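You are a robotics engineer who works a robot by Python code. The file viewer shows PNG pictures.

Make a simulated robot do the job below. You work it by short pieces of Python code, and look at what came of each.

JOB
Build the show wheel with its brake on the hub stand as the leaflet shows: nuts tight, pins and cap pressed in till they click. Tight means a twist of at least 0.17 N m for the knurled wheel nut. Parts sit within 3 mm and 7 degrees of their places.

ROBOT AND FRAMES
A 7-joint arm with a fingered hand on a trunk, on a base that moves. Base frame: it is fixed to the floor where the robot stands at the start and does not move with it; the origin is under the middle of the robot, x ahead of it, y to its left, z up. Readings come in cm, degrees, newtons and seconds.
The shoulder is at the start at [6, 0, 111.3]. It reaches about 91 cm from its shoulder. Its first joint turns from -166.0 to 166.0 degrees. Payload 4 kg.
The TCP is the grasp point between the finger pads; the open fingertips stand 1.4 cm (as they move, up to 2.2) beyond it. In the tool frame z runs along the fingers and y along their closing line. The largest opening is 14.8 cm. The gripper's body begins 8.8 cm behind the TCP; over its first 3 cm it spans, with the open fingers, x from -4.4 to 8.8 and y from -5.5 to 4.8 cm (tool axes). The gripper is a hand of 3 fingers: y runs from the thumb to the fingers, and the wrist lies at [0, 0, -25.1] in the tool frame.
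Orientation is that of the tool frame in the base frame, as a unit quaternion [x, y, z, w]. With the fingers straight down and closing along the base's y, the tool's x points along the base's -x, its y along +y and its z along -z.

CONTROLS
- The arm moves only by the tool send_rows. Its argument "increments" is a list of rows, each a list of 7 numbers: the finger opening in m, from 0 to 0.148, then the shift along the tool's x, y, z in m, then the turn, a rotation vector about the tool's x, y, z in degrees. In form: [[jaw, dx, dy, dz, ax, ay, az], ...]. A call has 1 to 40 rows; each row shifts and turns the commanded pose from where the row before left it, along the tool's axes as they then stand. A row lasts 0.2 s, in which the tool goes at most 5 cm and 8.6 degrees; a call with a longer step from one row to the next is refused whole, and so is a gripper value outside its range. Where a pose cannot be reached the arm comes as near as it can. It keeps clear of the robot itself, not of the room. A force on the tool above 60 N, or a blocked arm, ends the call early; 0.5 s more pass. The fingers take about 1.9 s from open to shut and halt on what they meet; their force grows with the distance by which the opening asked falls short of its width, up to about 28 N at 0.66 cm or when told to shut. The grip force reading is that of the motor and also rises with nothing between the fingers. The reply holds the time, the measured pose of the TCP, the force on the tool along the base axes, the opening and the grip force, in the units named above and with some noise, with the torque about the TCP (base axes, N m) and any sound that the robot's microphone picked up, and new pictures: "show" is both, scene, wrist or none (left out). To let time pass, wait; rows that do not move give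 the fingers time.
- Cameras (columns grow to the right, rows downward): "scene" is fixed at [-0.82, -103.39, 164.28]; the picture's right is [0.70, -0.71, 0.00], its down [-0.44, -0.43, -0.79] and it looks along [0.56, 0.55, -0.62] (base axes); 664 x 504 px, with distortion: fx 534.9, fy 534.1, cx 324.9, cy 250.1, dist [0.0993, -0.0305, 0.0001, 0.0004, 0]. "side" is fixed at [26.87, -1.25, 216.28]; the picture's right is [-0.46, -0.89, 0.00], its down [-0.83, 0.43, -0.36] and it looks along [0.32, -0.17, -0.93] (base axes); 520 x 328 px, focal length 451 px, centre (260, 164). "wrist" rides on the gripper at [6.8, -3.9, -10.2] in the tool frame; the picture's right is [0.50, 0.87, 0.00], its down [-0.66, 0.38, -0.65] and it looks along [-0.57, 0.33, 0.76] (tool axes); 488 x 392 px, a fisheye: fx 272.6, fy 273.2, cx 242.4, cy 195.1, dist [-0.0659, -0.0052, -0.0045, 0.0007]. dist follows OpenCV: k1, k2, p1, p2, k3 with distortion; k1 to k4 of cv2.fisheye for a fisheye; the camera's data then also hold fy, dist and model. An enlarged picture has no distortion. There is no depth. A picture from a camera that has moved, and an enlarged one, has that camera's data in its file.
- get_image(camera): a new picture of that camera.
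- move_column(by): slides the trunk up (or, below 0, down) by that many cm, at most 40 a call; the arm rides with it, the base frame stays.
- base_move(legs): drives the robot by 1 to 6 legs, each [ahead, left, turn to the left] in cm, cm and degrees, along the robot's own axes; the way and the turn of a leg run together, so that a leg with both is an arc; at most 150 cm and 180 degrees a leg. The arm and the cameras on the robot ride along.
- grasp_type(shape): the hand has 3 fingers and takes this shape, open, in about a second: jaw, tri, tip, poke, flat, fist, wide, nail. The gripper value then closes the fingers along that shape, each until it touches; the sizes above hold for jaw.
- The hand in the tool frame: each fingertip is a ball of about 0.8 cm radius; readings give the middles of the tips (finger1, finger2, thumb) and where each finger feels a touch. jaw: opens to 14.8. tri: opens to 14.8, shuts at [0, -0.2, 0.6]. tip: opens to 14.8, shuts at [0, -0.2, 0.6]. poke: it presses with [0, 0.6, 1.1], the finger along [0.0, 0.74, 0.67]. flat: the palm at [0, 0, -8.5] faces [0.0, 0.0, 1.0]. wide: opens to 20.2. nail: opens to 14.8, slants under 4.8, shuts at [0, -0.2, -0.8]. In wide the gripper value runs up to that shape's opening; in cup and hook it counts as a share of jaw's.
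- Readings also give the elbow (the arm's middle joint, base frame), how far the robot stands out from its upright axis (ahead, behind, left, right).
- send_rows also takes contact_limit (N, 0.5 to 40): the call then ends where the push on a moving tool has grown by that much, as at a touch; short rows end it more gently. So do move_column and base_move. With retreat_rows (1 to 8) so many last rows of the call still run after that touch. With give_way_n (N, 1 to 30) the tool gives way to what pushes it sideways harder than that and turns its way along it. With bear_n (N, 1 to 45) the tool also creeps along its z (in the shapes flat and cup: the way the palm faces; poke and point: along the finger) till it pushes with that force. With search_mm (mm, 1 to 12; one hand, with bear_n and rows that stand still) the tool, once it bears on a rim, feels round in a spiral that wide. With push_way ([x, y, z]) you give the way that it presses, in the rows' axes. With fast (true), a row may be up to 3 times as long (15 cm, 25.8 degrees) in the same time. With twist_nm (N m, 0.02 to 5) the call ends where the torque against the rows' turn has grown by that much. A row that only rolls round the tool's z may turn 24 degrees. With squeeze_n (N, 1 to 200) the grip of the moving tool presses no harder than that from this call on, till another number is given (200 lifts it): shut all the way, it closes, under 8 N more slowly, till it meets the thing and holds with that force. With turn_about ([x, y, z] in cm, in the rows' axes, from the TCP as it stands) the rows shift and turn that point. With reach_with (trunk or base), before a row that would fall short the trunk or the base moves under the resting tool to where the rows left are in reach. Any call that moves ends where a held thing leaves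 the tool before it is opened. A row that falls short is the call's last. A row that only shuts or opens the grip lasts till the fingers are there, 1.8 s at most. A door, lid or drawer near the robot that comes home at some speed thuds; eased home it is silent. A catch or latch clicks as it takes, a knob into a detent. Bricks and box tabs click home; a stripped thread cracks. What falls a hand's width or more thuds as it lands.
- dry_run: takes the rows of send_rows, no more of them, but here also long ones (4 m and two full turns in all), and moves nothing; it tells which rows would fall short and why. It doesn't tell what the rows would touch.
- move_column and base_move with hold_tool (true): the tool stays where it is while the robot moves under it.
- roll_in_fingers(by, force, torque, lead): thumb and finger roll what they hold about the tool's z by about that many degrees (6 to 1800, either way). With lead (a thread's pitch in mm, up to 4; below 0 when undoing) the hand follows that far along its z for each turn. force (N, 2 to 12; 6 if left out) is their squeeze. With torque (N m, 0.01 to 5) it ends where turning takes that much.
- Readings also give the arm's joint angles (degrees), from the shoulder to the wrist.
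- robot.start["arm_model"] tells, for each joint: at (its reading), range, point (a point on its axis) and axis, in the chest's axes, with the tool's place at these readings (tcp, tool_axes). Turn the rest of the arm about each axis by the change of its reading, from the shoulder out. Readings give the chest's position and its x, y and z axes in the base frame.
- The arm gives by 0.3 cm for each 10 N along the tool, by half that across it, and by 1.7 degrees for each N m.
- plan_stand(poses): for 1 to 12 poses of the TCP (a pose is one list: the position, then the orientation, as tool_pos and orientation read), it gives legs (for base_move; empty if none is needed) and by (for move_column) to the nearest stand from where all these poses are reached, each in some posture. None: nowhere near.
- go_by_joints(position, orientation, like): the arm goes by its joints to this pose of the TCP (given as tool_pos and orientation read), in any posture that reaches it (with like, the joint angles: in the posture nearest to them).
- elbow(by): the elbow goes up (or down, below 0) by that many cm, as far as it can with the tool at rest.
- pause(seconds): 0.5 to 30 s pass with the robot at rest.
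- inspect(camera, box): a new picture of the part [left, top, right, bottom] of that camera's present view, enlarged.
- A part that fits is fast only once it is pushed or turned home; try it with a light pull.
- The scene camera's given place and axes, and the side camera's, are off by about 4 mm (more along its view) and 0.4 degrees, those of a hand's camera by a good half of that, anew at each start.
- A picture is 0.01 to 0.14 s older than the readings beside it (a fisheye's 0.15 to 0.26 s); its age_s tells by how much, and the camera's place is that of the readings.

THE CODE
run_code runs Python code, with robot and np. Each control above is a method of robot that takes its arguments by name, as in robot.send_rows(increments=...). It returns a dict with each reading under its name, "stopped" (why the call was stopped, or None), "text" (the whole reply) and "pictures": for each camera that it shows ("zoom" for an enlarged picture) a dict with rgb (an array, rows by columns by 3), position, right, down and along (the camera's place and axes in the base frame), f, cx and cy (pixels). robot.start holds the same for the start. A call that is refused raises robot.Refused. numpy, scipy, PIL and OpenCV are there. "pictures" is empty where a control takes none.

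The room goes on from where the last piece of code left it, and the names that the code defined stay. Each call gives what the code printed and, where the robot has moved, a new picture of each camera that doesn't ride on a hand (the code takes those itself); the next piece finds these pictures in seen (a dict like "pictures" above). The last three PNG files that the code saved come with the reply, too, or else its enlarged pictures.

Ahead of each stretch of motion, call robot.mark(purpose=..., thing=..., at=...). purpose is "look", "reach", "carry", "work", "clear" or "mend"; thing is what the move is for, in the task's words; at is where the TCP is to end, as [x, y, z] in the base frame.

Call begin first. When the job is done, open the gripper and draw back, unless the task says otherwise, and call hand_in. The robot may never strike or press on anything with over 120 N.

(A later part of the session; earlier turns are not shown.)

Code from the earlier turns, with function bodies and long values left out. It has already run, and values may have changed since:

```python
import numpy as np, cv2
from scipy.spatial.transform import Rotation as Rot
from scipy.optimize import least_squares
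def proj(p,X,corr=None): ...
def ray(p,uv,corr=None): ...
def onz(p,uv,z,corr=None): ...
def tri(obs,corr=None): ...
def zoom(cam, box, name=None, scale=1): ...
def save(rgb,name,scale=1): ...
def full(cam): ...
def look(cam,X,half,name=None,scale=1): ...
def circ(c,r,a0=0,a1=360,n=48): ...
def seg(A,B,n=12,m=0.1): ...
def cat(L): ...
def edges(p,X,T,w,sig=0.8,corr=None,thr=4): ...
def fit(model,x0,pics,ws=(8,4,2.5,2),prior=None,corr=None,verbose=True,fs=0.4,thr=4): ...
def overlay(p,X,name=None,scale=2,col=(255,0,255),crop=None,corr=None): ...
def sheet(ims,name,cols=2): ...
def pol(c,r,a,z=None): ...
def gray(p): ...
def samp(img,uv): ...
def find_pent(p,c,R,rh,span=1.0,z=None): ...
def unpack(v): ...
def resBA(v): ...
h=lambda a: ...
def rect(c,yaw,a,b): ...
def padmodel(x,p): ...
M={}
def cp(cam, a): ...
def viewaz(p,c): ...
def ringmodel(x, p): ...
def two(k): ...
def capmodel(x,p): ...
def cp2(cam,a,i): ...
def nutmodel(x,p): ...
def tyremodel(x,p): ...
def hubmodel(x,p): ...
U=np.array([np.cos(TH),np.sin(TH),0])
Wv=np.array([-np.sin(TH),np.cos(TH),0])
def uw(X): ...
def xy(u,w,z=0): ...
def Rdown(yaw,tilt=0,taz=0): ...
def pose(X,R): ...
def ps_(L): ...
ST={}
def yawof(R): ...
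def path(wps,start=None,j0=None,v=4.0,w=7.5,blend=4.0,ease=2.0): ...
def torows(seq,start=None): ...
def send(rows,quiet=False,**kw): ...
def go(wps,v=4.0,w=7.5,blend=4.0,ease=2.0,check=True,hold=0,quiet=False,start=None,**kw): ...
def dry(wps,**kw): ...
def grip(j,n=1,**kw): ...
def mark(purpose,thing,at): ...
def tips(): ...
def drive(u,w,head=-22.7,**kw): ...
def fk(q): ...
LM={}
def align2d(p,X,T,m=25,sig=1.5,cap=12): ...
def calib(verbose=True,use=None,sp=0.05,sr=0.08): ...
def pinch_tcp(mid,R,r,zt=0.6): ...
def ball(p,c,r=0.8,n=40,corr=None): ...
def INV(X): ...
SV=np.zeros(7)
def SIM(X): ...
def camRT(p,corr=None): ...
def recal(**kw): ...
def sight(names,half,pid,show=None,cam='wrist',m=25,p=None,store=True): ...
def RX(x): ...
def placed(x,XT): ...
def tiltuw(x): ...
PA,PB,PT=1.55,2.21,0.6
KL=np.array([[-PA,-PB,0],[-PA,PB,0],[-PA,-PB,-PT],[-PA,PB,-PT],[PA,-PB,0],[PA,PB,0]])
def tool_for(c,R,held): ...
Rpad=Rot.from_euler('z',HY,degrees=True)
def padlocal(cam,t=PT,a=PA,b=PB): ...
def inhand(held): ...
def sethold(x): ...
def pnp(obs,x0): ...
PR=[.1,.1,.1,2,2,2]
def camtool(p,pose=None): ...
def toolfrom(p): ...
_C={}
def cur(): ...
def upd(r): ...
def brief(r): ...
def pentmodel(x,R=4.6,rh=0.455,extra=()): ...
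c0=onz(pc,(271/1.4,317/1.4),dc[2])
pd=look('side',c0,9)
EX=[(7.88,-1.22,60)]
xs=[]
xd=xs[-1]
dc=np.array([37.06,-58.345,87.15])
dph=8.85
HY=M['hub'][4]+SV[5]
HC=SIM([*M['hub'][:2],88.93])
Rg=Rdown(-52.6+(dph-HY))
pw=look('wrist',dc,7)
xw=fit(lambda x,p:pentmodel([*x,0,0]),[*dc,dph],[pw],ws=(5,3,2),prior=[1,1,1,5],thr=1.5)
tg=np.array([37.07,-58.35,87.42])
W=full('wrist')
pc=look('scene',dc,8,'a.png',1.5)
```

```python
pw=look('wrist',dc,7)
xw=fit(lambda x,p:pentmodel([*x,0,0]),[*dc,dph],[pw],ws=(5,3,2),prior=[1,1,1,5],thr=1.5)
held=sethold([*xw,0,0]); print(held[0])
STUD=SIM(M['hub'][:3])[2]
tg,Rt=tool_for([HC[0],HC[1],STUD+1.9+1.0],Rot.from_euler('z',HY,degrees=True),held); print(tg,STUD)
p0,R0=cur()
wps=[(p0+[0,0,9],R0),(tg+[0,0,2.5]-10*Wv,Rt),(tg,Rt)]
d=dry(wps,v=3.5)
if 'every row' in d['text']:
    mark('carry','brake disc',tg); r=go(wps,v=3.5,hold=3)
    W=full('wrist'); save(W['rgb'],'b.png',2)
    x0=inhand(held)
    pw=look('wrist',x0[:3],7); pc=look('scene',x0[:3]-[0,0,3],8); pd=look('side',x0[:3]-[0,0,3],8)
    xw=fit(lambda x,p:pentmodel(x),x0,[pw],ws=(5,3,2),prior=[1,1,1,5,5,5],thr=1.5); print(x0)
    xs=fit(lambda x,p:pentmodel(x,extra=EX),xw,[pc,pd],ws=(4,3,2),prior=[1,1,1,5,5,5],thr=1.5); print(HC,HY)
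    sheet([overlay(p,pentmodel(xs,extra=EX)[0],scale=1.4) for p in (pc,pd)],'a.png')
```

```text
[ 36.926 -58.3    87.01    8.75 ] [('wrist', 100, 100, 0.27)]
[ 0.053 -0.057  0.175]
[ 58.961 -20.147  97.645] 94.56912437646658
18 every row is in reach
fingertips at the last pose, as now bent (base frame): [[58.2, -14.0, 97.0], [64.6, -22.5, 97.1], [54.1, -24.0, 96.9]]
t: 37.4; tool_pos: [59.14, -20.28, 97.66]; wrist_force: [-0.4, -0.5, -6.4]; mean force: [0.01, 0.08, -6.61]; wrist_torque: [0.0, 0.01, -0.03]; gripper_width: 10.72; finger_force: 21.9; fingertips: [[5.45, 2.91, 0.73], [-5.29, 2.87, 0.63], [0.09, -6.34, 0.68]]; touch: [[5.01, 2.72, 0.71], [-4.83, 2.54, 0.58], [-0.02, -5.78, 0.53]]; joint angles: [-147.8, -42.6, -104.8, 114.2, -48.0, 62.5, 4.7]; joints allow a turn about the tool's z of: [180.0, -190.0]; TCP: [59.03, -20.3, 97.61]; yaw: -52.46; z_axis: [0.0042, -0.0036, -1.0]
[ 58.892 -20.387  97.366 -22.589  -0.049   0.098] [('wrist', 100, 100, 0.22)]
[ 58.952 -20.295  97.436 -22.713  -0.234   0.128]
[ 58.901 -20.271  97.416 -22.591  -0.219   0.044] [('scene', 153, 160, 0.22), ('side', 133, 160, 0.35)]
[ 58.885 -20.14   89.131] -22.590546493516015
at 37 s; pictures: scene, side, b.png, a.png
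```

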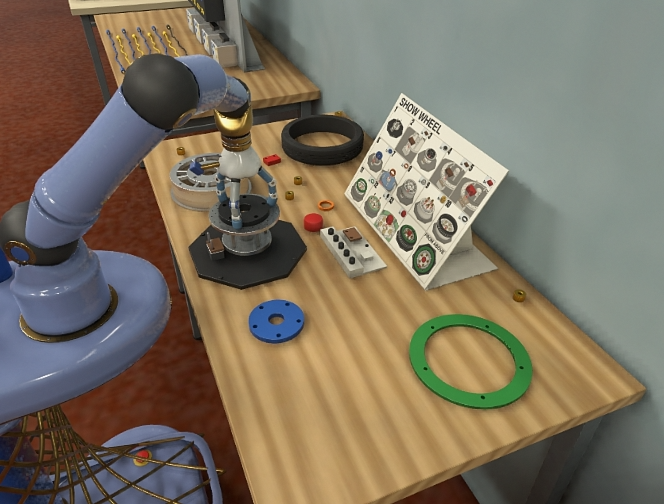

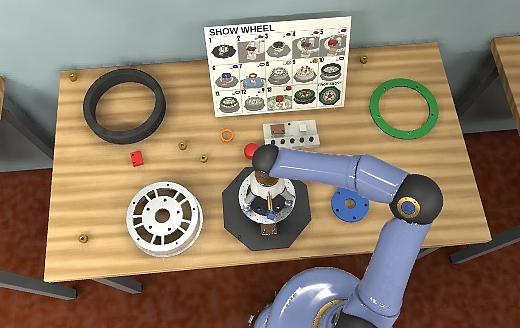

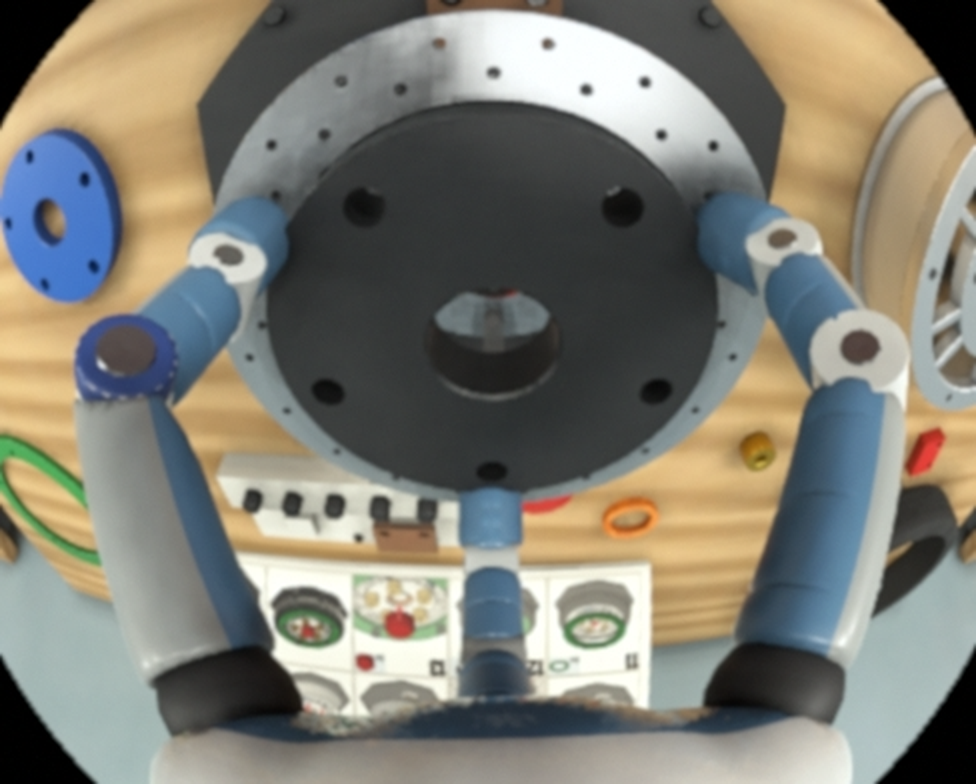

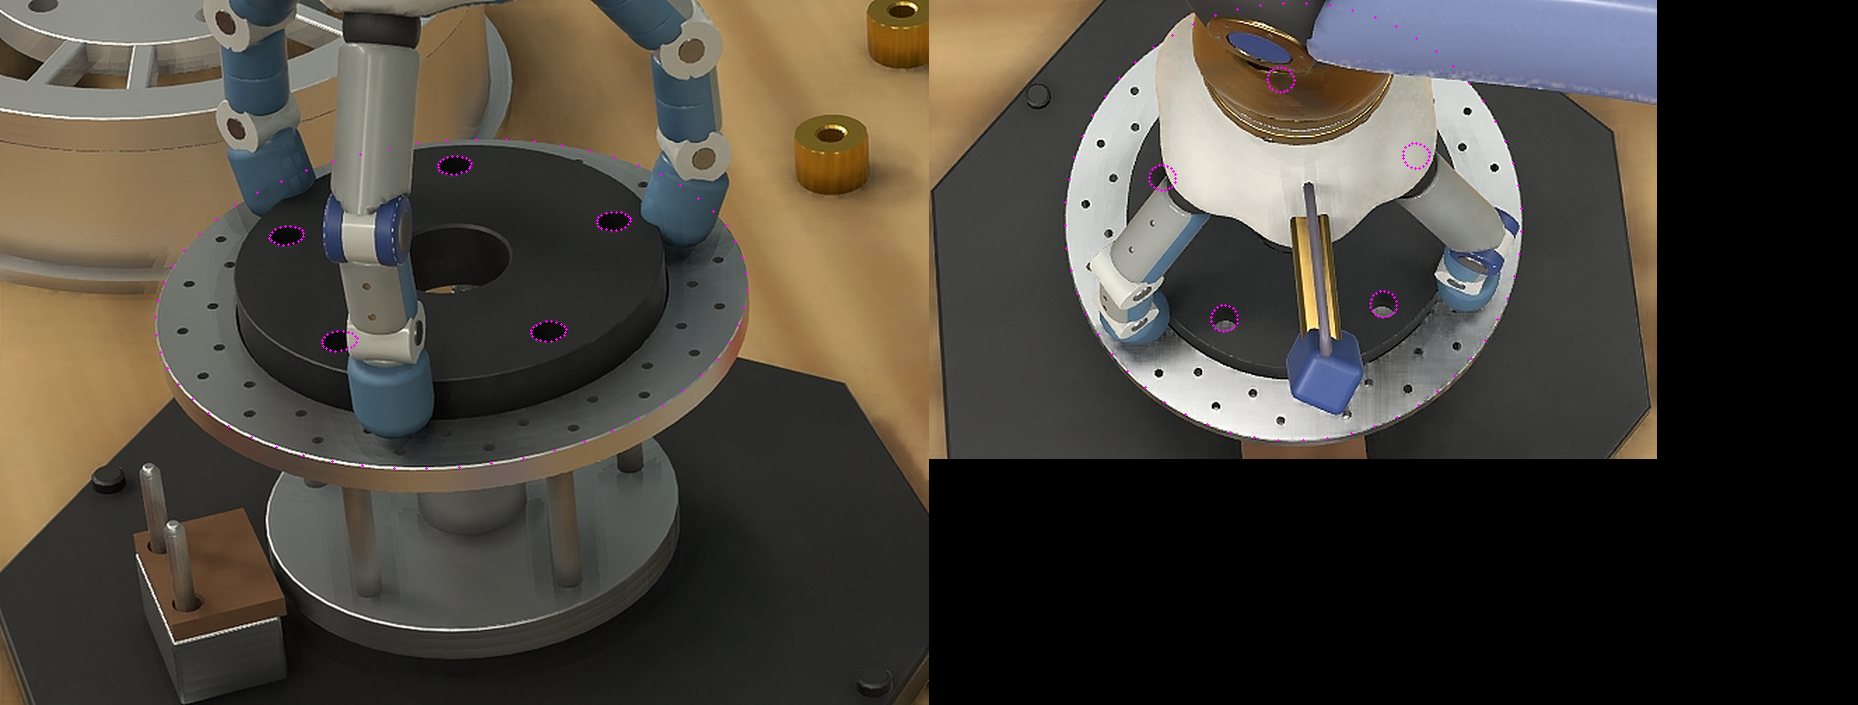

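```python
def measure_pent(x0,extra,half=8,R=4.6,rh=0.455,cams=('scene','side'),dz=-2,name='a.png'):
    pics=[look(c_,np.array(x0[:3])+[0,0,dz],half) for c_ in cams]
    x=fit(lambda x,p:pentmodel(x,R,rh,extra),x0,pics,ws=(5,3,2),prior=[1,1,1,5,5,5],thr=1.5)
    sheet([overlay(p,pentmodel(x,R,rh,extra)[0],scale=1.4) for p in pics],name)
    print('off',(x[:2]-HC[:2]).round(3),'yaw',round((x[3]-HY+36)%72-36,2),'tilt',x[4:].round(2)); return x
held=sethold(xs); p0,R0=cur()
tg=p0+np.r_[HC[:2]-xs[:2],-0.65]
mark('carry','brake disc',[tg[0],tg[1],91.3])
r=go([(tg,R0)],v=0.5,hold=2)
xs=measure_pent(inhand(held),EX)
```

```text
t: 38.7; tool_pos: [59.04, -20.23, 96.97]; wrist_force: [0.7, 0.5, -7.4]; mean force: [-0.06, -0.17, -6.81]; wrist_torque: [0.01, 0.0, 0.01]; gripper_width: 10.71; finger_force: 21.9; fingertips: [[5.45, 2.91, 0.73], [-5.34, 2.8, 0.55], [-0.07, -6.45, 0.67]]; touch: [[5.11, 2.7, 0.72], [-4.92, 2.59, 0.51], [0.05, -5.86, 0.44]]; joint angles: [-148.5, -43.1, -105.7, 114.5, -48.8, 61.7, 5.2]; joints allow a turn about the tool's z of: [180.0, -190.0]; TCP: [59.26, -20.18, 97.02]; yaw: -52.46; z_axis: [0.0062, -0.0043, -1.0]
[ 58.912 -20.278  96.775 -22.755  -0.316   0.072] [('scene', 154, 160, 0.24), ('side', 141, 160, 0.41)]
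off [ 0.027 -0.139] yaw -0.16 tilt [-0.32  0.07]
at 39 s; pictures: scene, side, a.png
```

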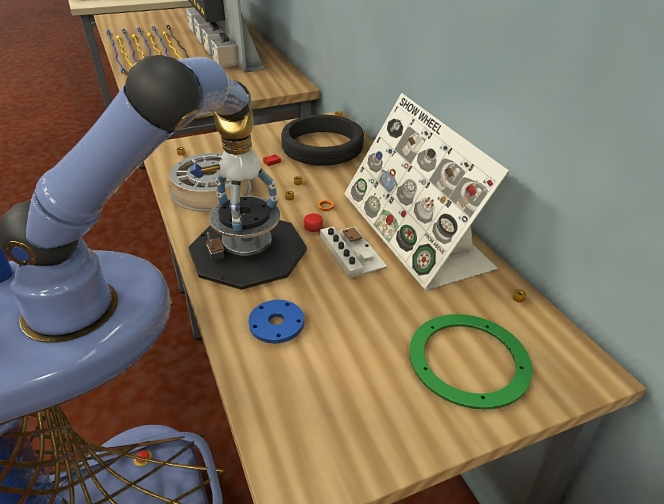

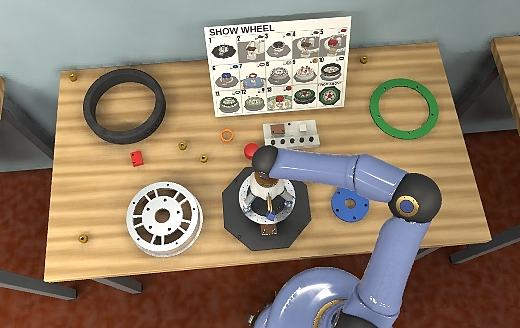

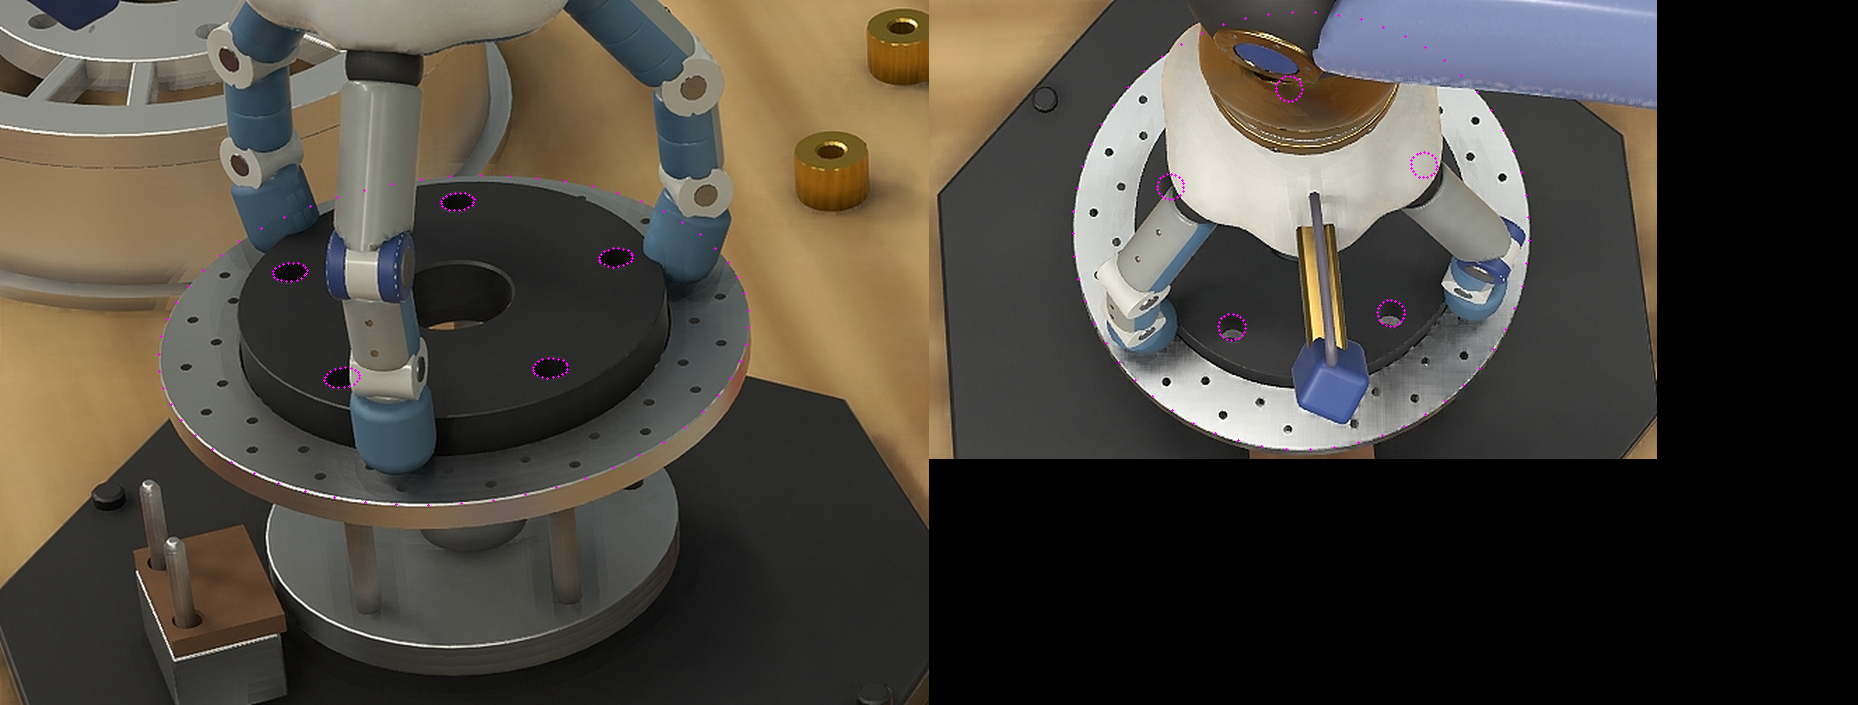

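```python
p0,R0=cur()
d=np.r_[HC[:2]-xs[:2],0]
r=go([(p0+d+[0,0,-0.15],R0),(p0+d+[0,0,-1.3],R0),(p0+d+[0,0,-5.9],R0)],v=0.5,blend=0.1,contact_limit=9)
x0=inhand(held); x0[:2]=HC[:2]
xs=measure_pent(x0,EX,dz=0)
```

```text
t: 41.8; tool_pos: [59.1, -19.93, 91.27]; wrist_force: [2.3, -0.6, -1.2]; wrist_torque: [0.06, -0.01, 0.01]; gripper_width: 10.71; finger_force: 21.2; fingertips: [[5.42, 2.74, 0.69], [-5.24, 2.71, 0.6], [-0.04, -6.41, 0.59]]; touch: [[5.0, 2.64, 0.63], [-4.93, 2.57, 0.6], [0.03, -5.97, 0.49]]; joint angles: [-153.0, -47.6, -113.0, 117.1, -55.9, 55.4, 10.1]; joints allow a turn about the tool's z of: [170.0, -190.0]; TCP: [59.1, -20.0, 91.37]; yaw: -52.37; z_axis: [0.0087, 0.0007, -1.0]
[ 58.84  -20.119  91.161 -22.362   0.127  -0.03 ] [('scene', 147, 160, 0.44), ('side', 118, 160, 0.43)]
off [-0.045  0.021] yaw 0.23 tilt [ 0.13 -0.03]
at 42 s; pictures: scene, side, a.png
```

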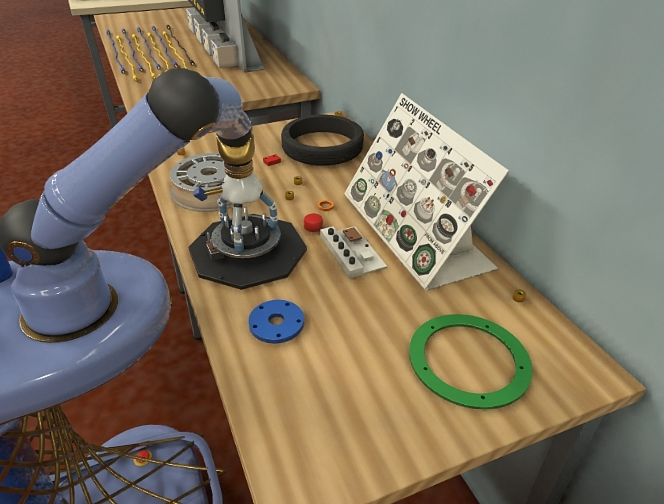

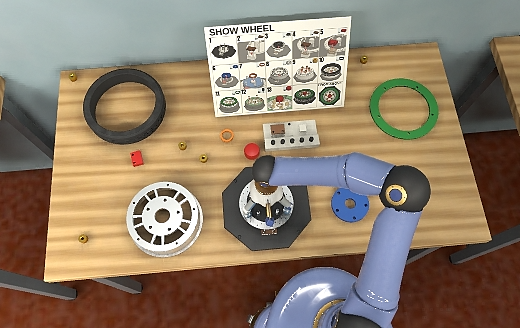

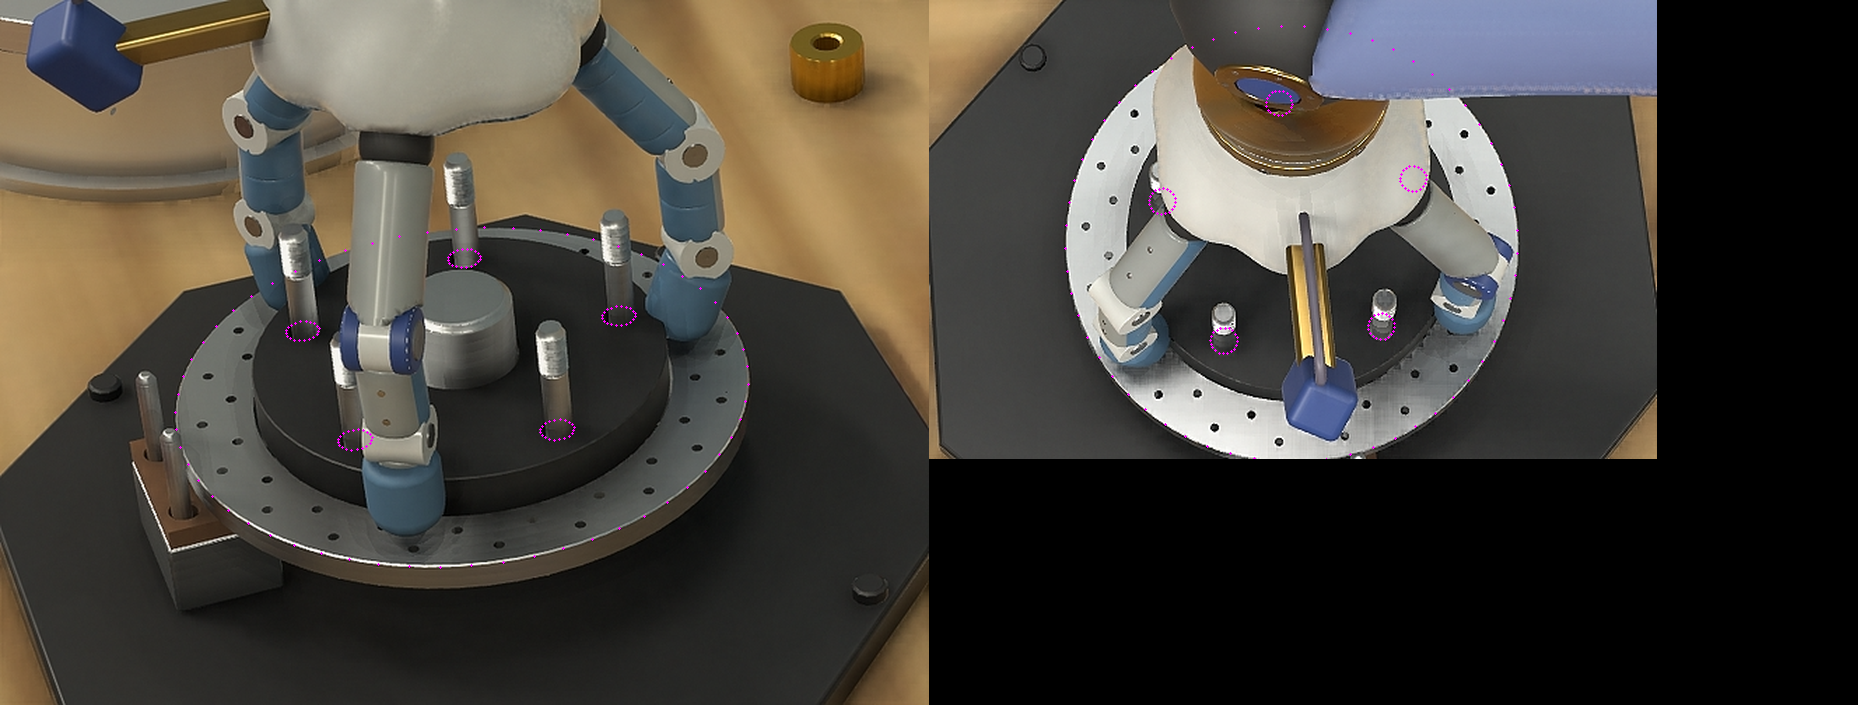

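```python
def cur():
    if _C.get('t')!=ST['t']:
        p=full('wrist'); a,Ra=toolfrom(p); Rb=Rot.from_quat(ST['orientation'])
        _C.update(t=ST['t'],pose=((a+np.array(ST['tool_pos']))/2,Rot.from_rotvec((Rb*Ra.inv()).as_rotvec()/2)*Ra),pic=p)
    return _C['pose'][0].copy(),_C['pose'][1]
_C.clear()
p0,R0=cur()
mark('clear','brake disc',p0+[0,0,7])
r=grip(12.6,1,quiet=True)
padc=SIM(M['padL'][:3]); Rp=Rdown(-52.45,20,-22.45); tg=padc+[0.87,-0.34,0.92]
p0,R0=cur()
wps=[(p0+[0,0,7],R0,12.6),(tg+[0,0,9]-6*U,Rp,6.5),(tg+[0,0,2.2],Rp,6.5)]
mark('reach','brake pad',tg)
r=go(wps,v=3.5,hold=2)
ims=[sight(['padL0','padL1'],3,6,show=1.5,m=30)]; W=full('wrist'); save(W['rgb'],'b.png',2)
xs=measure_pent(xs,EX,dz=0,name='c.png')
```

```text
t: 47.8; tool_pos: [80.11, -35.46, 90.33]; wrist_force: [-0.2, 0.2, 0.2]; mean force: [0.13, -0.14, 0.1]; wrist_torque: [-0.01, -0.03, 0.0]; gripper_width: 6.41; finger_force: 0.0; fingertips: [[3.37, 1.96, 0.62], [-3.49, 1.96, 0.62], [-0.03, -4.09, 0.62]]; joint angles: [-157.4, -64.2, -120.1, 81.0, -74.6, 54.7, -7.2]; joints allow a turn about the tool's z of: [180.0, -160.0]; TCP: [80.12, -35.51, 90.27]; yaw: -50.88; z_axis: [0.3134, -0.1356, -0.9399]
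padL0 [ 0.065 -0.205] r0.363 e0.23  | padL1 [ 0.073 -0.182] r0.365 e0.22 
[ 58.839 -20.117  91.162 -22.451   0.099  -0.046] [('scene', 154, 160, 0.33), ('side', 148, 160, 0.36)]
off [-0.045  0.022] yaw 0.14 tilt [ 0.1  -0.05]
at 48 s; pictures: scene, side, b.png, c.png
```

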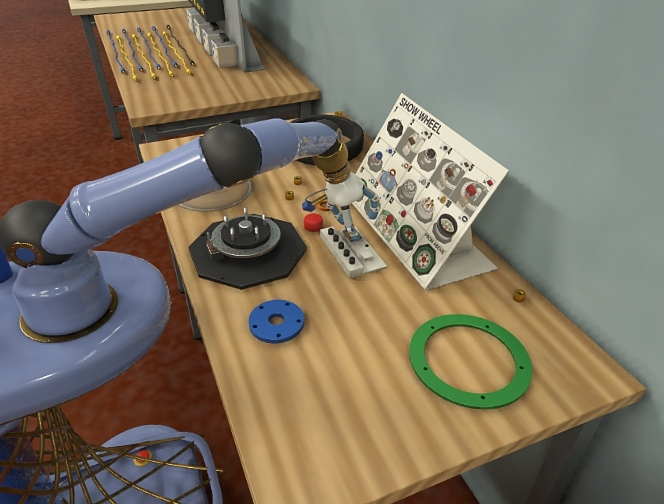

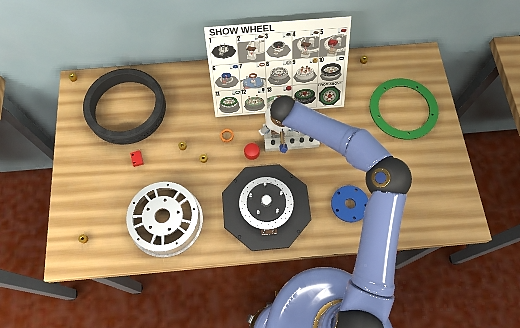

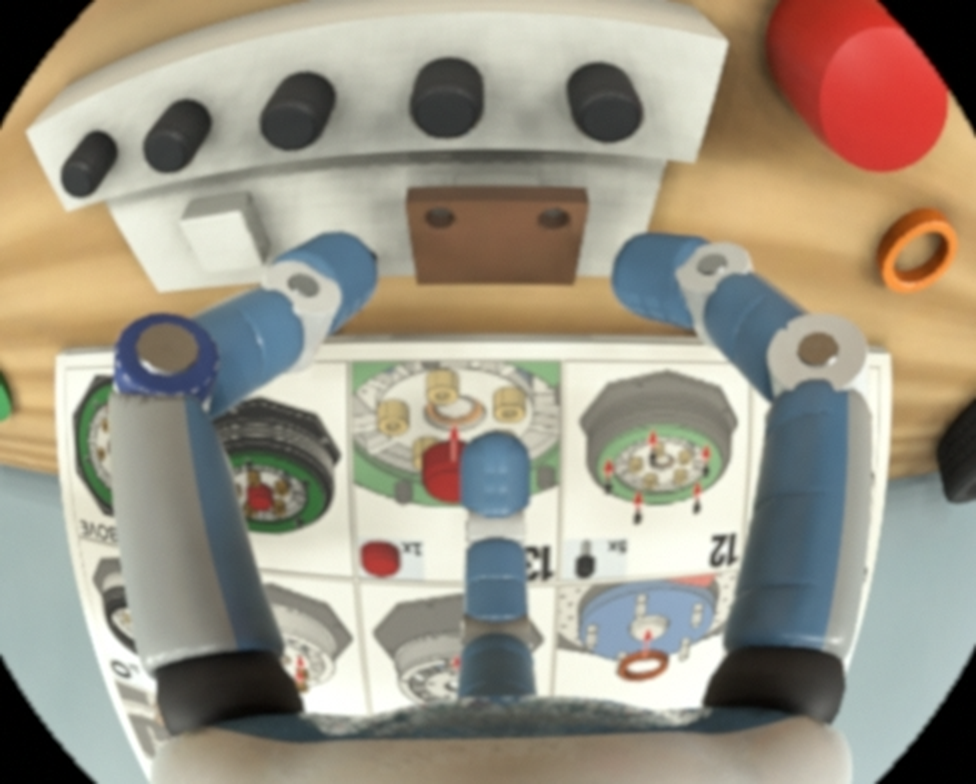

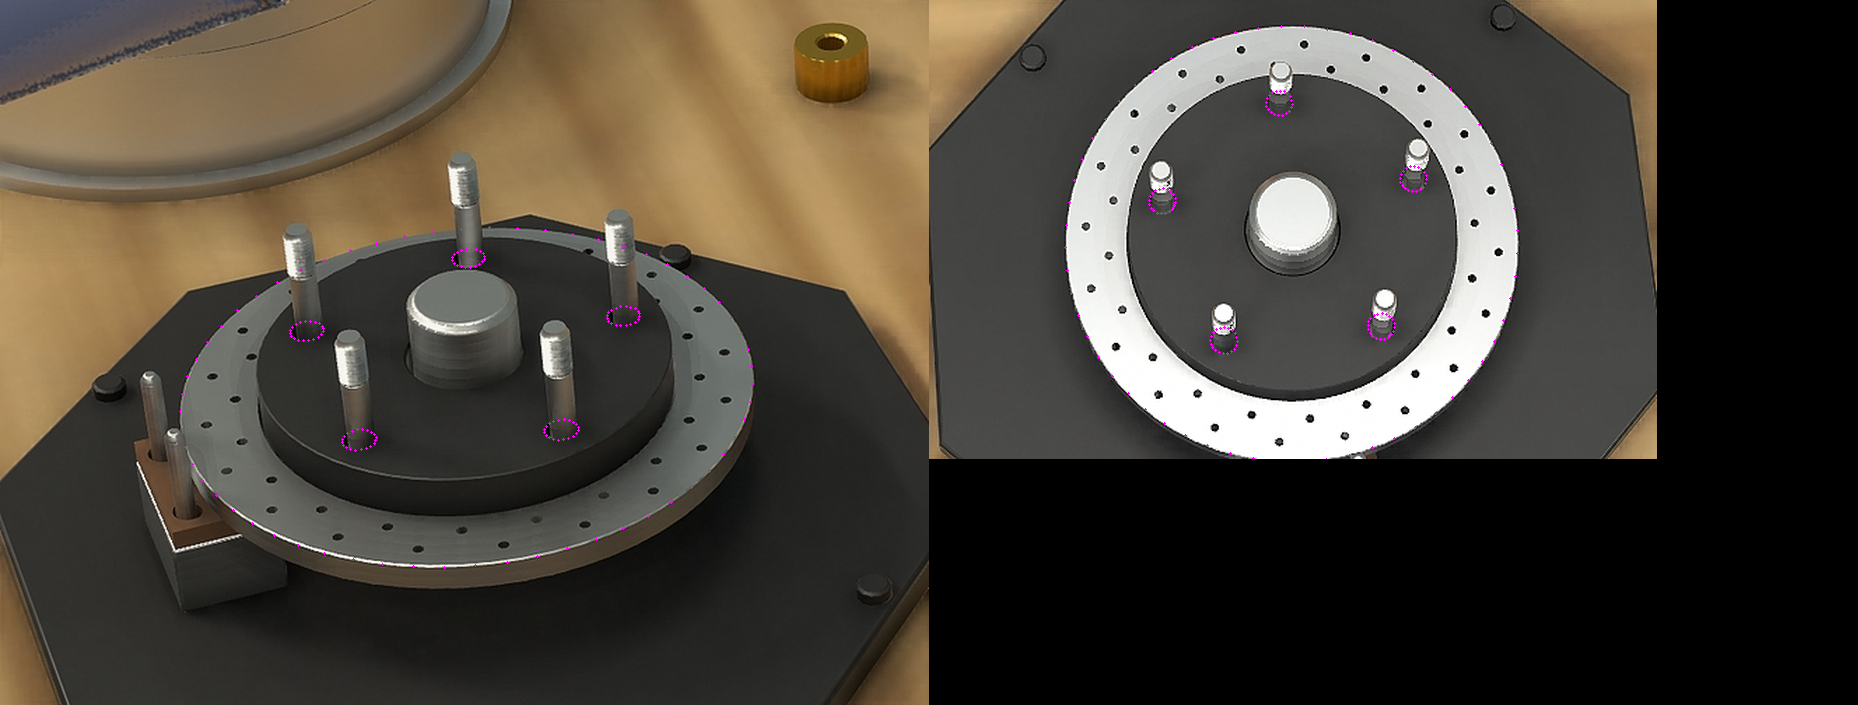

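```python
p0,R0=cur(); print(padc,tg)
r=go([(np.array([p0[0]+0.02,p0[1]-0.03,tg[2]]),R0)],v=1.0,hold=1,quiet=True)
r=grip(4.25,3,squeeze_n=15)
W=full('wrist'); save(W['rgb'],'b.png',2)
if r.get('touch') and r['touch'][0] and r['touch'][2]:
    p0,R0=cur()
    hp=(np.array([0.80,-0.31,0.60]),(R0.inv()*Rot.from_rotvec(np.radians(3.5)*Wv)*Rot.from_euler('z',HY,degrees=True)))
    pinL,pinR=SIM(LM['gpinL'][0]),SIM(LM['gpinR'][0]); pm=(pinL+pinR)/2
    tg,Rt=tool_for(pm+Rpad.apply([0.98,0,0])+[0,0,0.6+0.8],Rpad,hp); print(tg)
    wps=[(p0+[0,0,4],None),(p0+[0,0,11]-6*U,None),(tg+[0,0,5.5]+2*U,Rt),(tg+[0,0,2],Rt),(tg,Rt)]
    mark('carry','brake pad',tg); r=go(wps,v=3.0,hold=3)
    pw=look('wrist',pm+[0,0,0.3],3.0,'a.png',2); pc=look('scene',pm+[0,0,0.3],4,'c.png',1.6)
```

```text
[ 79.234 -35.079  87.324] [ 80.104 -35.419  88.244]
t: 51.1; tool_pos: [80.1, -35.54, 88.21]; wrist_force: [-0.5, 0.4, -1.2]; mean force: [0.06, -0.04, 0.04]; wrist_torque: [-0.02, 0.02, -0.03]; gripper_width: 4.42; finger_force: 4.7; fingertips: [[2.52, 1.55, 0.59], [-1.53, 0.89, 0.2], [-0.03, -3.18, 0.57]]; touch: [[2.41, 1.11, 0.64], None, [0.22, -2.78, 0.63]]; joint angles: [-158.0, -66.0, -121.5, 81.0, -76.4, 53.0, -5.9]; joints allow a turn about the tool's z of: [180.0, -160.0]; TCP: [80.13, -35.52, 88.22]; yaw: -50.75; z_axis: [0.3149, -0.1337, -0.9397]
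[ 52.44  -17.58   94.155]
t: 55.6; tool_pos: [52.29, -17.48, 94.05]; wrist_force: [-0.1, -0.2, -0.1]; mean force: [0.22, -0.13, -0.47]; wrist_torque: [0.0, 0.0, 0.0]; gripper_width: 4.36; finger_force: 1.7; fingertips: [[2.75, 1.67, 0.51], [-1.9, 1.08, 0.36], [-0.03, -3.18, 0.57]]; touch: [[2.46, 1.14, 0.58], None, [0.32, -2.65, 0.65]]; joint angles: [-150.5, -23.1, -104.7, 145.6, -80.4, 38.2, 51.7]; joints allow a turn about the tool's z of: [120.0, -220.0]; TCP: [52.36, -17.46, 94.05]; yaw: -50.46; z_axis: [0.3659, -0.1577, -0.9172]
at 56 s; pictures: scene, side, b.png, a.png, c.png
```

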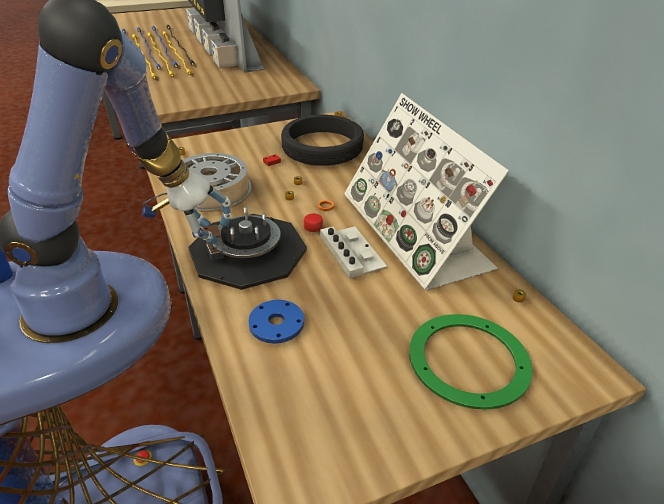

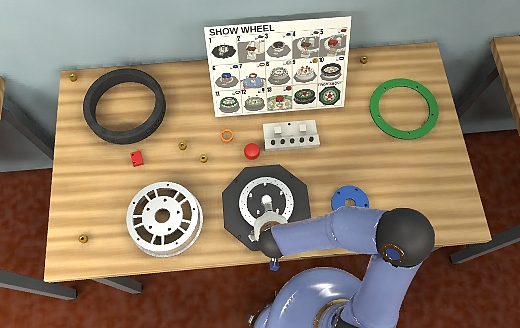

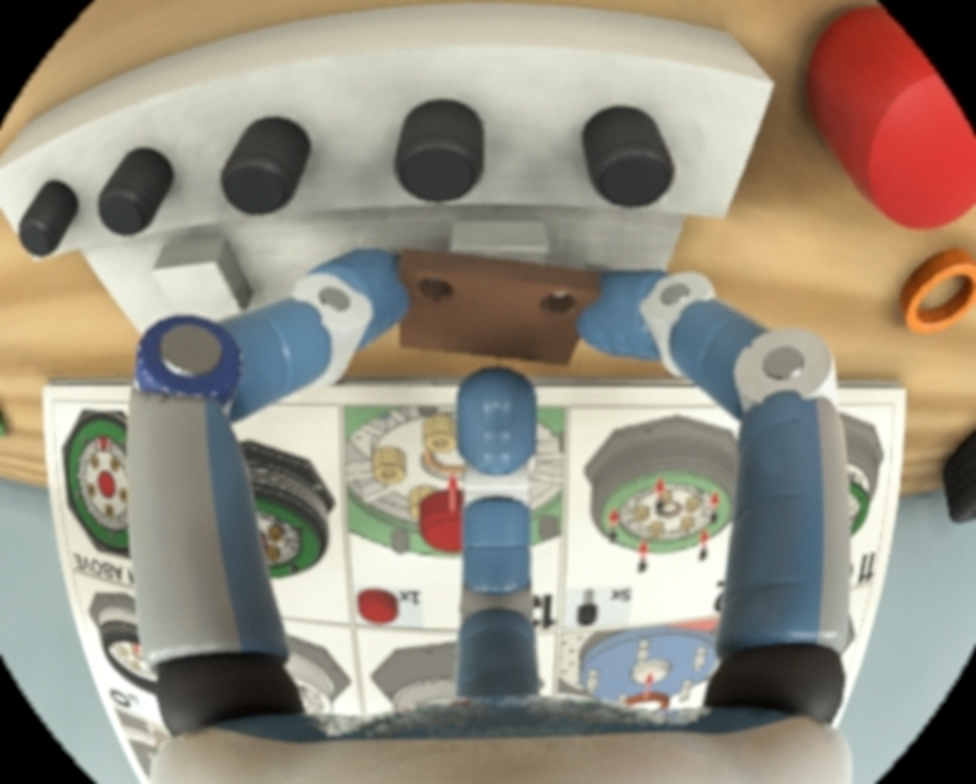

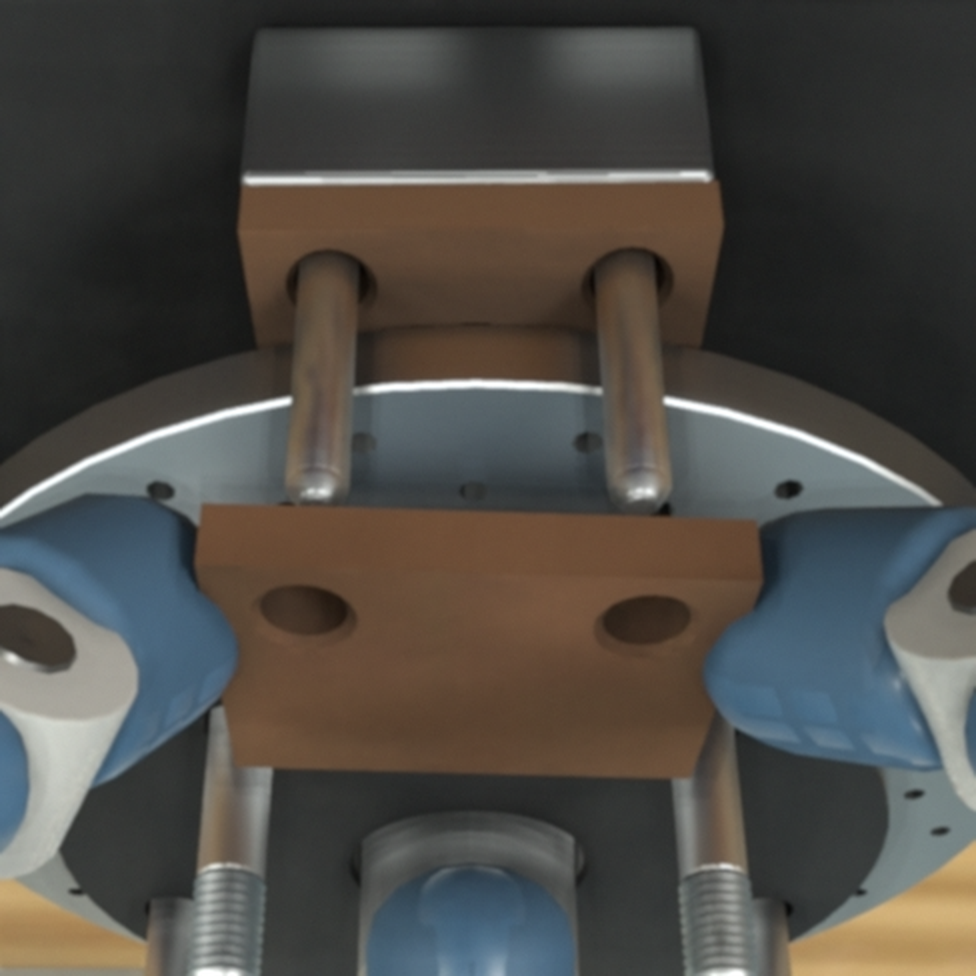

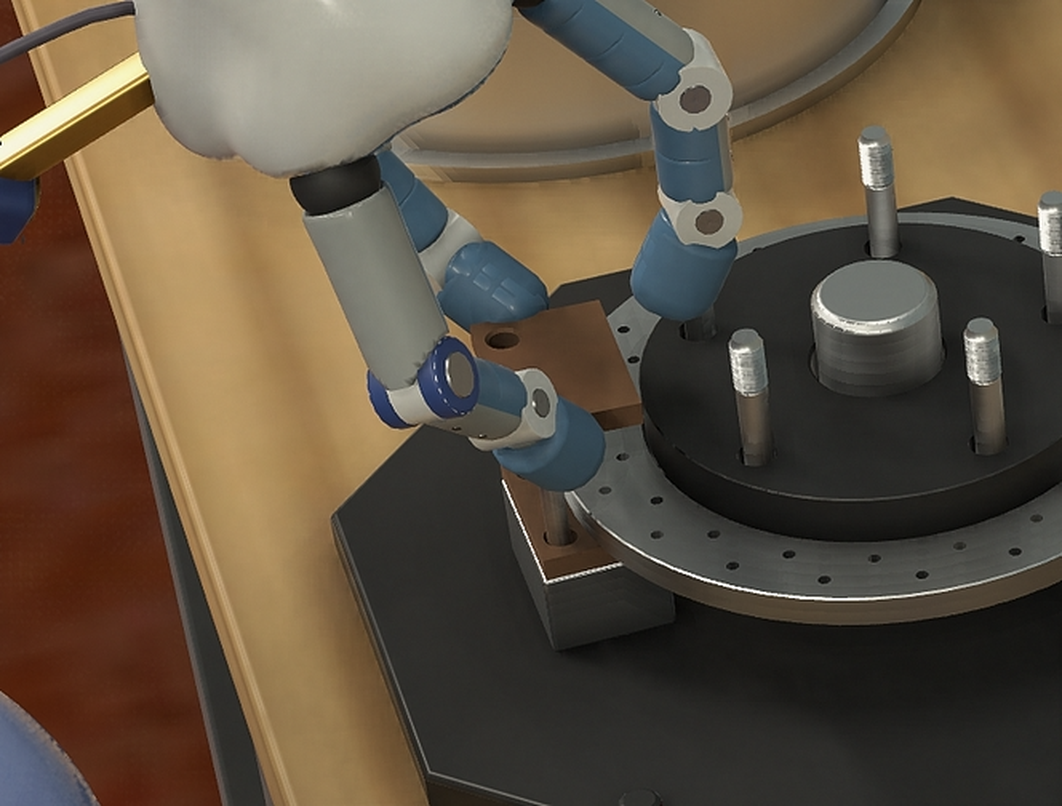

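```python
x0=inhand(hp)
x1=pnp([(pw,2,1,KL,[(196,567),(762,580),(203,505),(757,520),(238,765),(690,778)])],x0)
xw=fit(lambda x,p:placed(x,padlocal(p['cam'])),x1,[pw],ws=(2.5,2),thr=0.8,prior=PR); print(tiltuw(xw))
def pinsil(p,pp,z0,z1,r=0.28):
    R,t=camRT(p); d=pp[:2]-t[:2]; d/=np.linalg.norm(d); n=np.array([-d[1],d[0],0])
    return [seg(np.r_[pp[:2],z0]+s*r*n,np.r_[pp[:2],z1]+s*r*n,14) for s in (1,-1)]
ps_=least_squares(lambda d:np.r_[(proj(pw,np.array([pinL,pinR])+d)-np.array([h((640,502)),h((318,497))])).ravel(),d/0.1],np.zeros(3)).x; print('pins in hand cam',uw(ps_),ps_[2])
for sg,pp in ((1,pinL),(-1,pinR)):
    e=xw[:3]+RX(xw).apply([-0.98,1.405*sg,-PT])-pp-ps_; print(uw(e).round(3),e[2].round(2))
zs=xw[2]-ps_[2]
for a,L in (((598,300),[PA,PB]),((642,403),[PA,-PB]),((471,324),[-PA,PB])):
    X=onz(pc,(np.array(a)+0.5)/1.6-0.5,zs); print(uw(X-(pm+Rpad.apply([0.98+L[0],L[1],0]))))
```

```text
[ 51.804 -17.254  93.159 -24.308   0.716   0.385] [ 0.2 -0.4  0.1  0.5 -0.1 -0.  -0.4 -0.  -0.3  0.4  0.5 -0.5]
[ 51.739 -17.243  93.204 -24.613   0.6     0.114] [('wrist', 82, 82, 0.11)]
[-0.34  0.51]
pins in hand cam [ 0.016 -0.009] -0.08014767558818409
[-0.211 -0.037] 0.83
[-0.302 -0.029] 0.82
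[-0.258 -0.385]
[-0.317 -0.387]
[-0.159 -0.194]
at 56 s; pictures: none, as the robot has not moved
```

```python
p0,R0=cur(); d=0.2*U+0.03*Wv
mark('carry','brake pad',p0+d+[0,0,-2.6])
r=go([(p0+d+[0,0,-0.15],R0),(p0+d+[0,0,-1.6],R0)],v=0.4,blend=0.1,contact_limit=4)
pw=look('wrist',pm,3.0,'a.png',2); pc=look('scene',pm,4,'c.png',1.6)
```

```text
t: 57.5; tool_pos: [52.6, -17.48, 92.49]; wrist_force: [-0.1, 0.7, -0.7]; wrist_torque: [-0.04, -0.04, 0.0]; gripper_width: 4.37; finger_force: 5.4; fingertips: [[2.6, 1.75, 0.62], [-1.59, 1.08, 0.28], [-0.03, -3.18, 0.57]]; touch: [[2.46, 1.19, 0.57], None, [0.25, -2.72, 0.54]]; joint angles: [-153.6, -29.6, -107.2, 145.7, -87.8, 42.7, 57.4]; joints allow a turn about the tool's z of: [110.0, -230.0]; TCP: [52.61, -17.45, 92.44]; yaw: -50.48; z_axis: [0.3642, -0.1554, -0.9183]
at 57 s; pictures: scene, side, a.png, c.png
```

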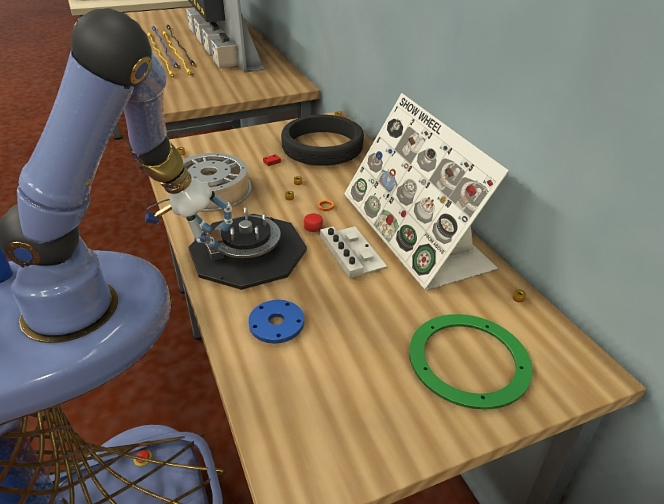

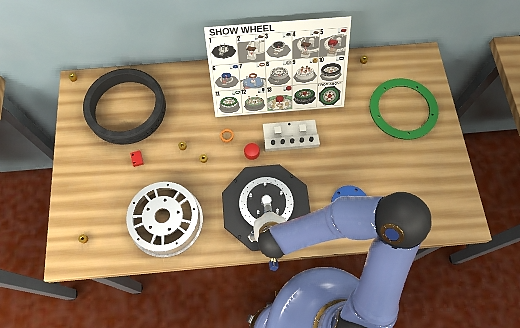

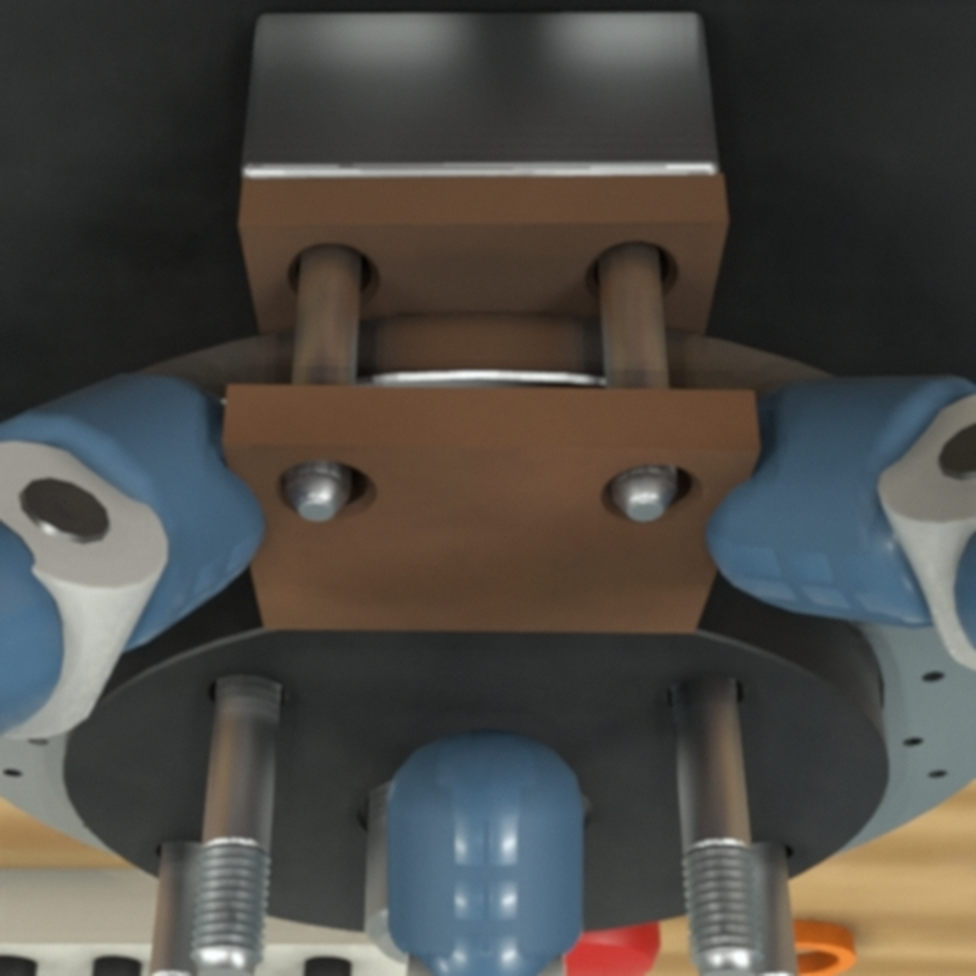

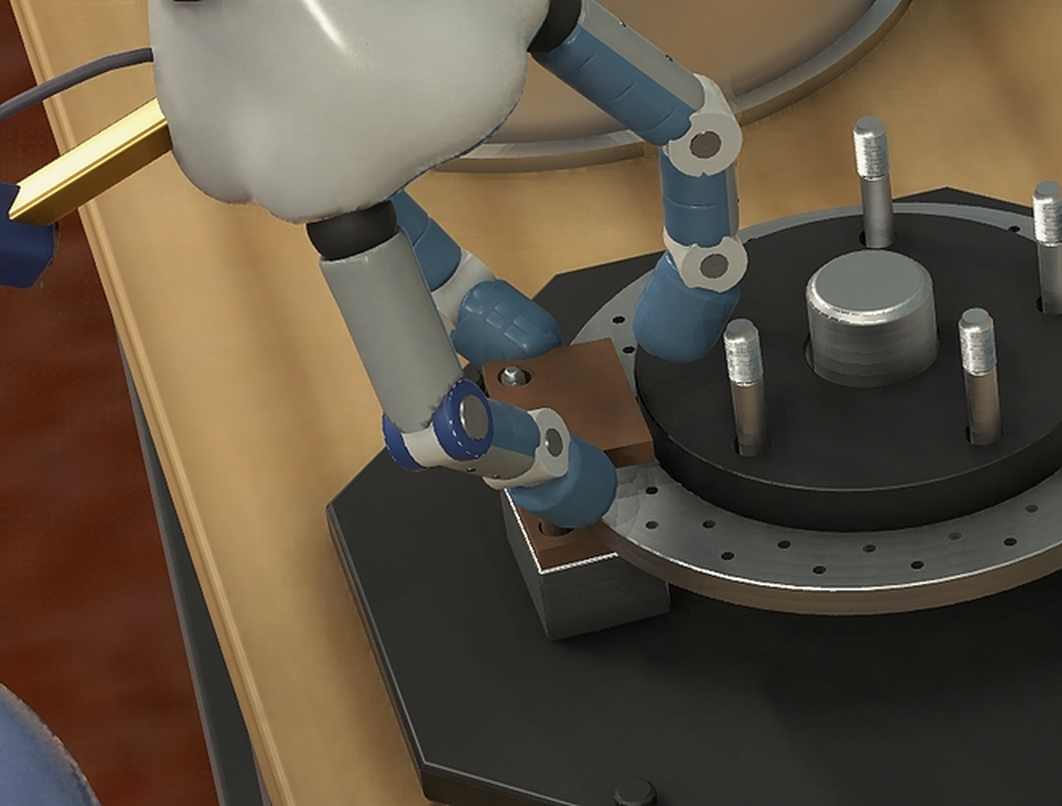

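```python
p0,R0=cur()
r=go([(p0+[0,0,-0.95],R0)],v=0.4,contact_limit=3)
mark('clear','brake pad',xy(58,4,103))
r=grip(5.7,1,quiet=True)
p0,R0=cur()
r=go([(p0+[0,0,4],R0),(xy(58,6,103),Rdown(-70),5.4)],v=3.5)
pc=look('scene',pm,4,'a.png',1.6); pd=look('side',pm,4,'b.png',1.6)
```

```text
stopped: stopped in row 5: the force on the tool changed by as much as was asked; the commanded pose now lies on the row's line, as far along as the tool got; t: 59.4; tool_pos: [52.73, -17.36, 91.65]; wrist_force: [0.0, 0.1, 2.0]; wrist_torque: [0.06, -0.03, -0.02]; gripper_width: 4.38; finger_force: 6.9; fingertips: [[2.72, 1.59, 0.65], [-1.65, 0.92, 0.24], [-0.03, -3.18, 0.57]]; touch: [[2.35, 1.3, 0.8], None, [0.27, -2.64, 0.59]]; joint angles: [-155.7, -31.3, -109.3, 146.1, -90.8, 43.6, 60.2]; joints allow a turn about the tool's z of: [110.0, -230.0]; stopped in row 5: the force on the tool changed by as much as was asked; the commanded pose now lies on the row's line, as far along as the tool got; TCP: [52.7, -17.33, 91.6]; yaw: -50.44; z_axis: [0.3651, -0.1546, -0.9181]
t: 62.7; tool_pos: [55.66, -16.98, 103.09]; wrist_force: [-0.5, 0.0, -0.8]; wrist_torque: [0.02, 0.0, 0.0]; gripper_width: 5.46; finger_force: 0.0; fingertips: [[3.04, 1.8, 0.66], [-3.05, 1.7, 0.5], [-0.12, -3.49, 0.66]]; joint angles: [-142.6, -37.6, -92.7, 116.6, -41.4, 67.3, 24.9]; joints allow a turn about the tool's z of: [170.0, -220.0]; TCP: [55.69, -16.94, 103.06]; yaw: -69.84; z_axis: [0.0059, 0.0021, -1.0]
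at 63 s; pictures: scene, side, a.png, b.png
```

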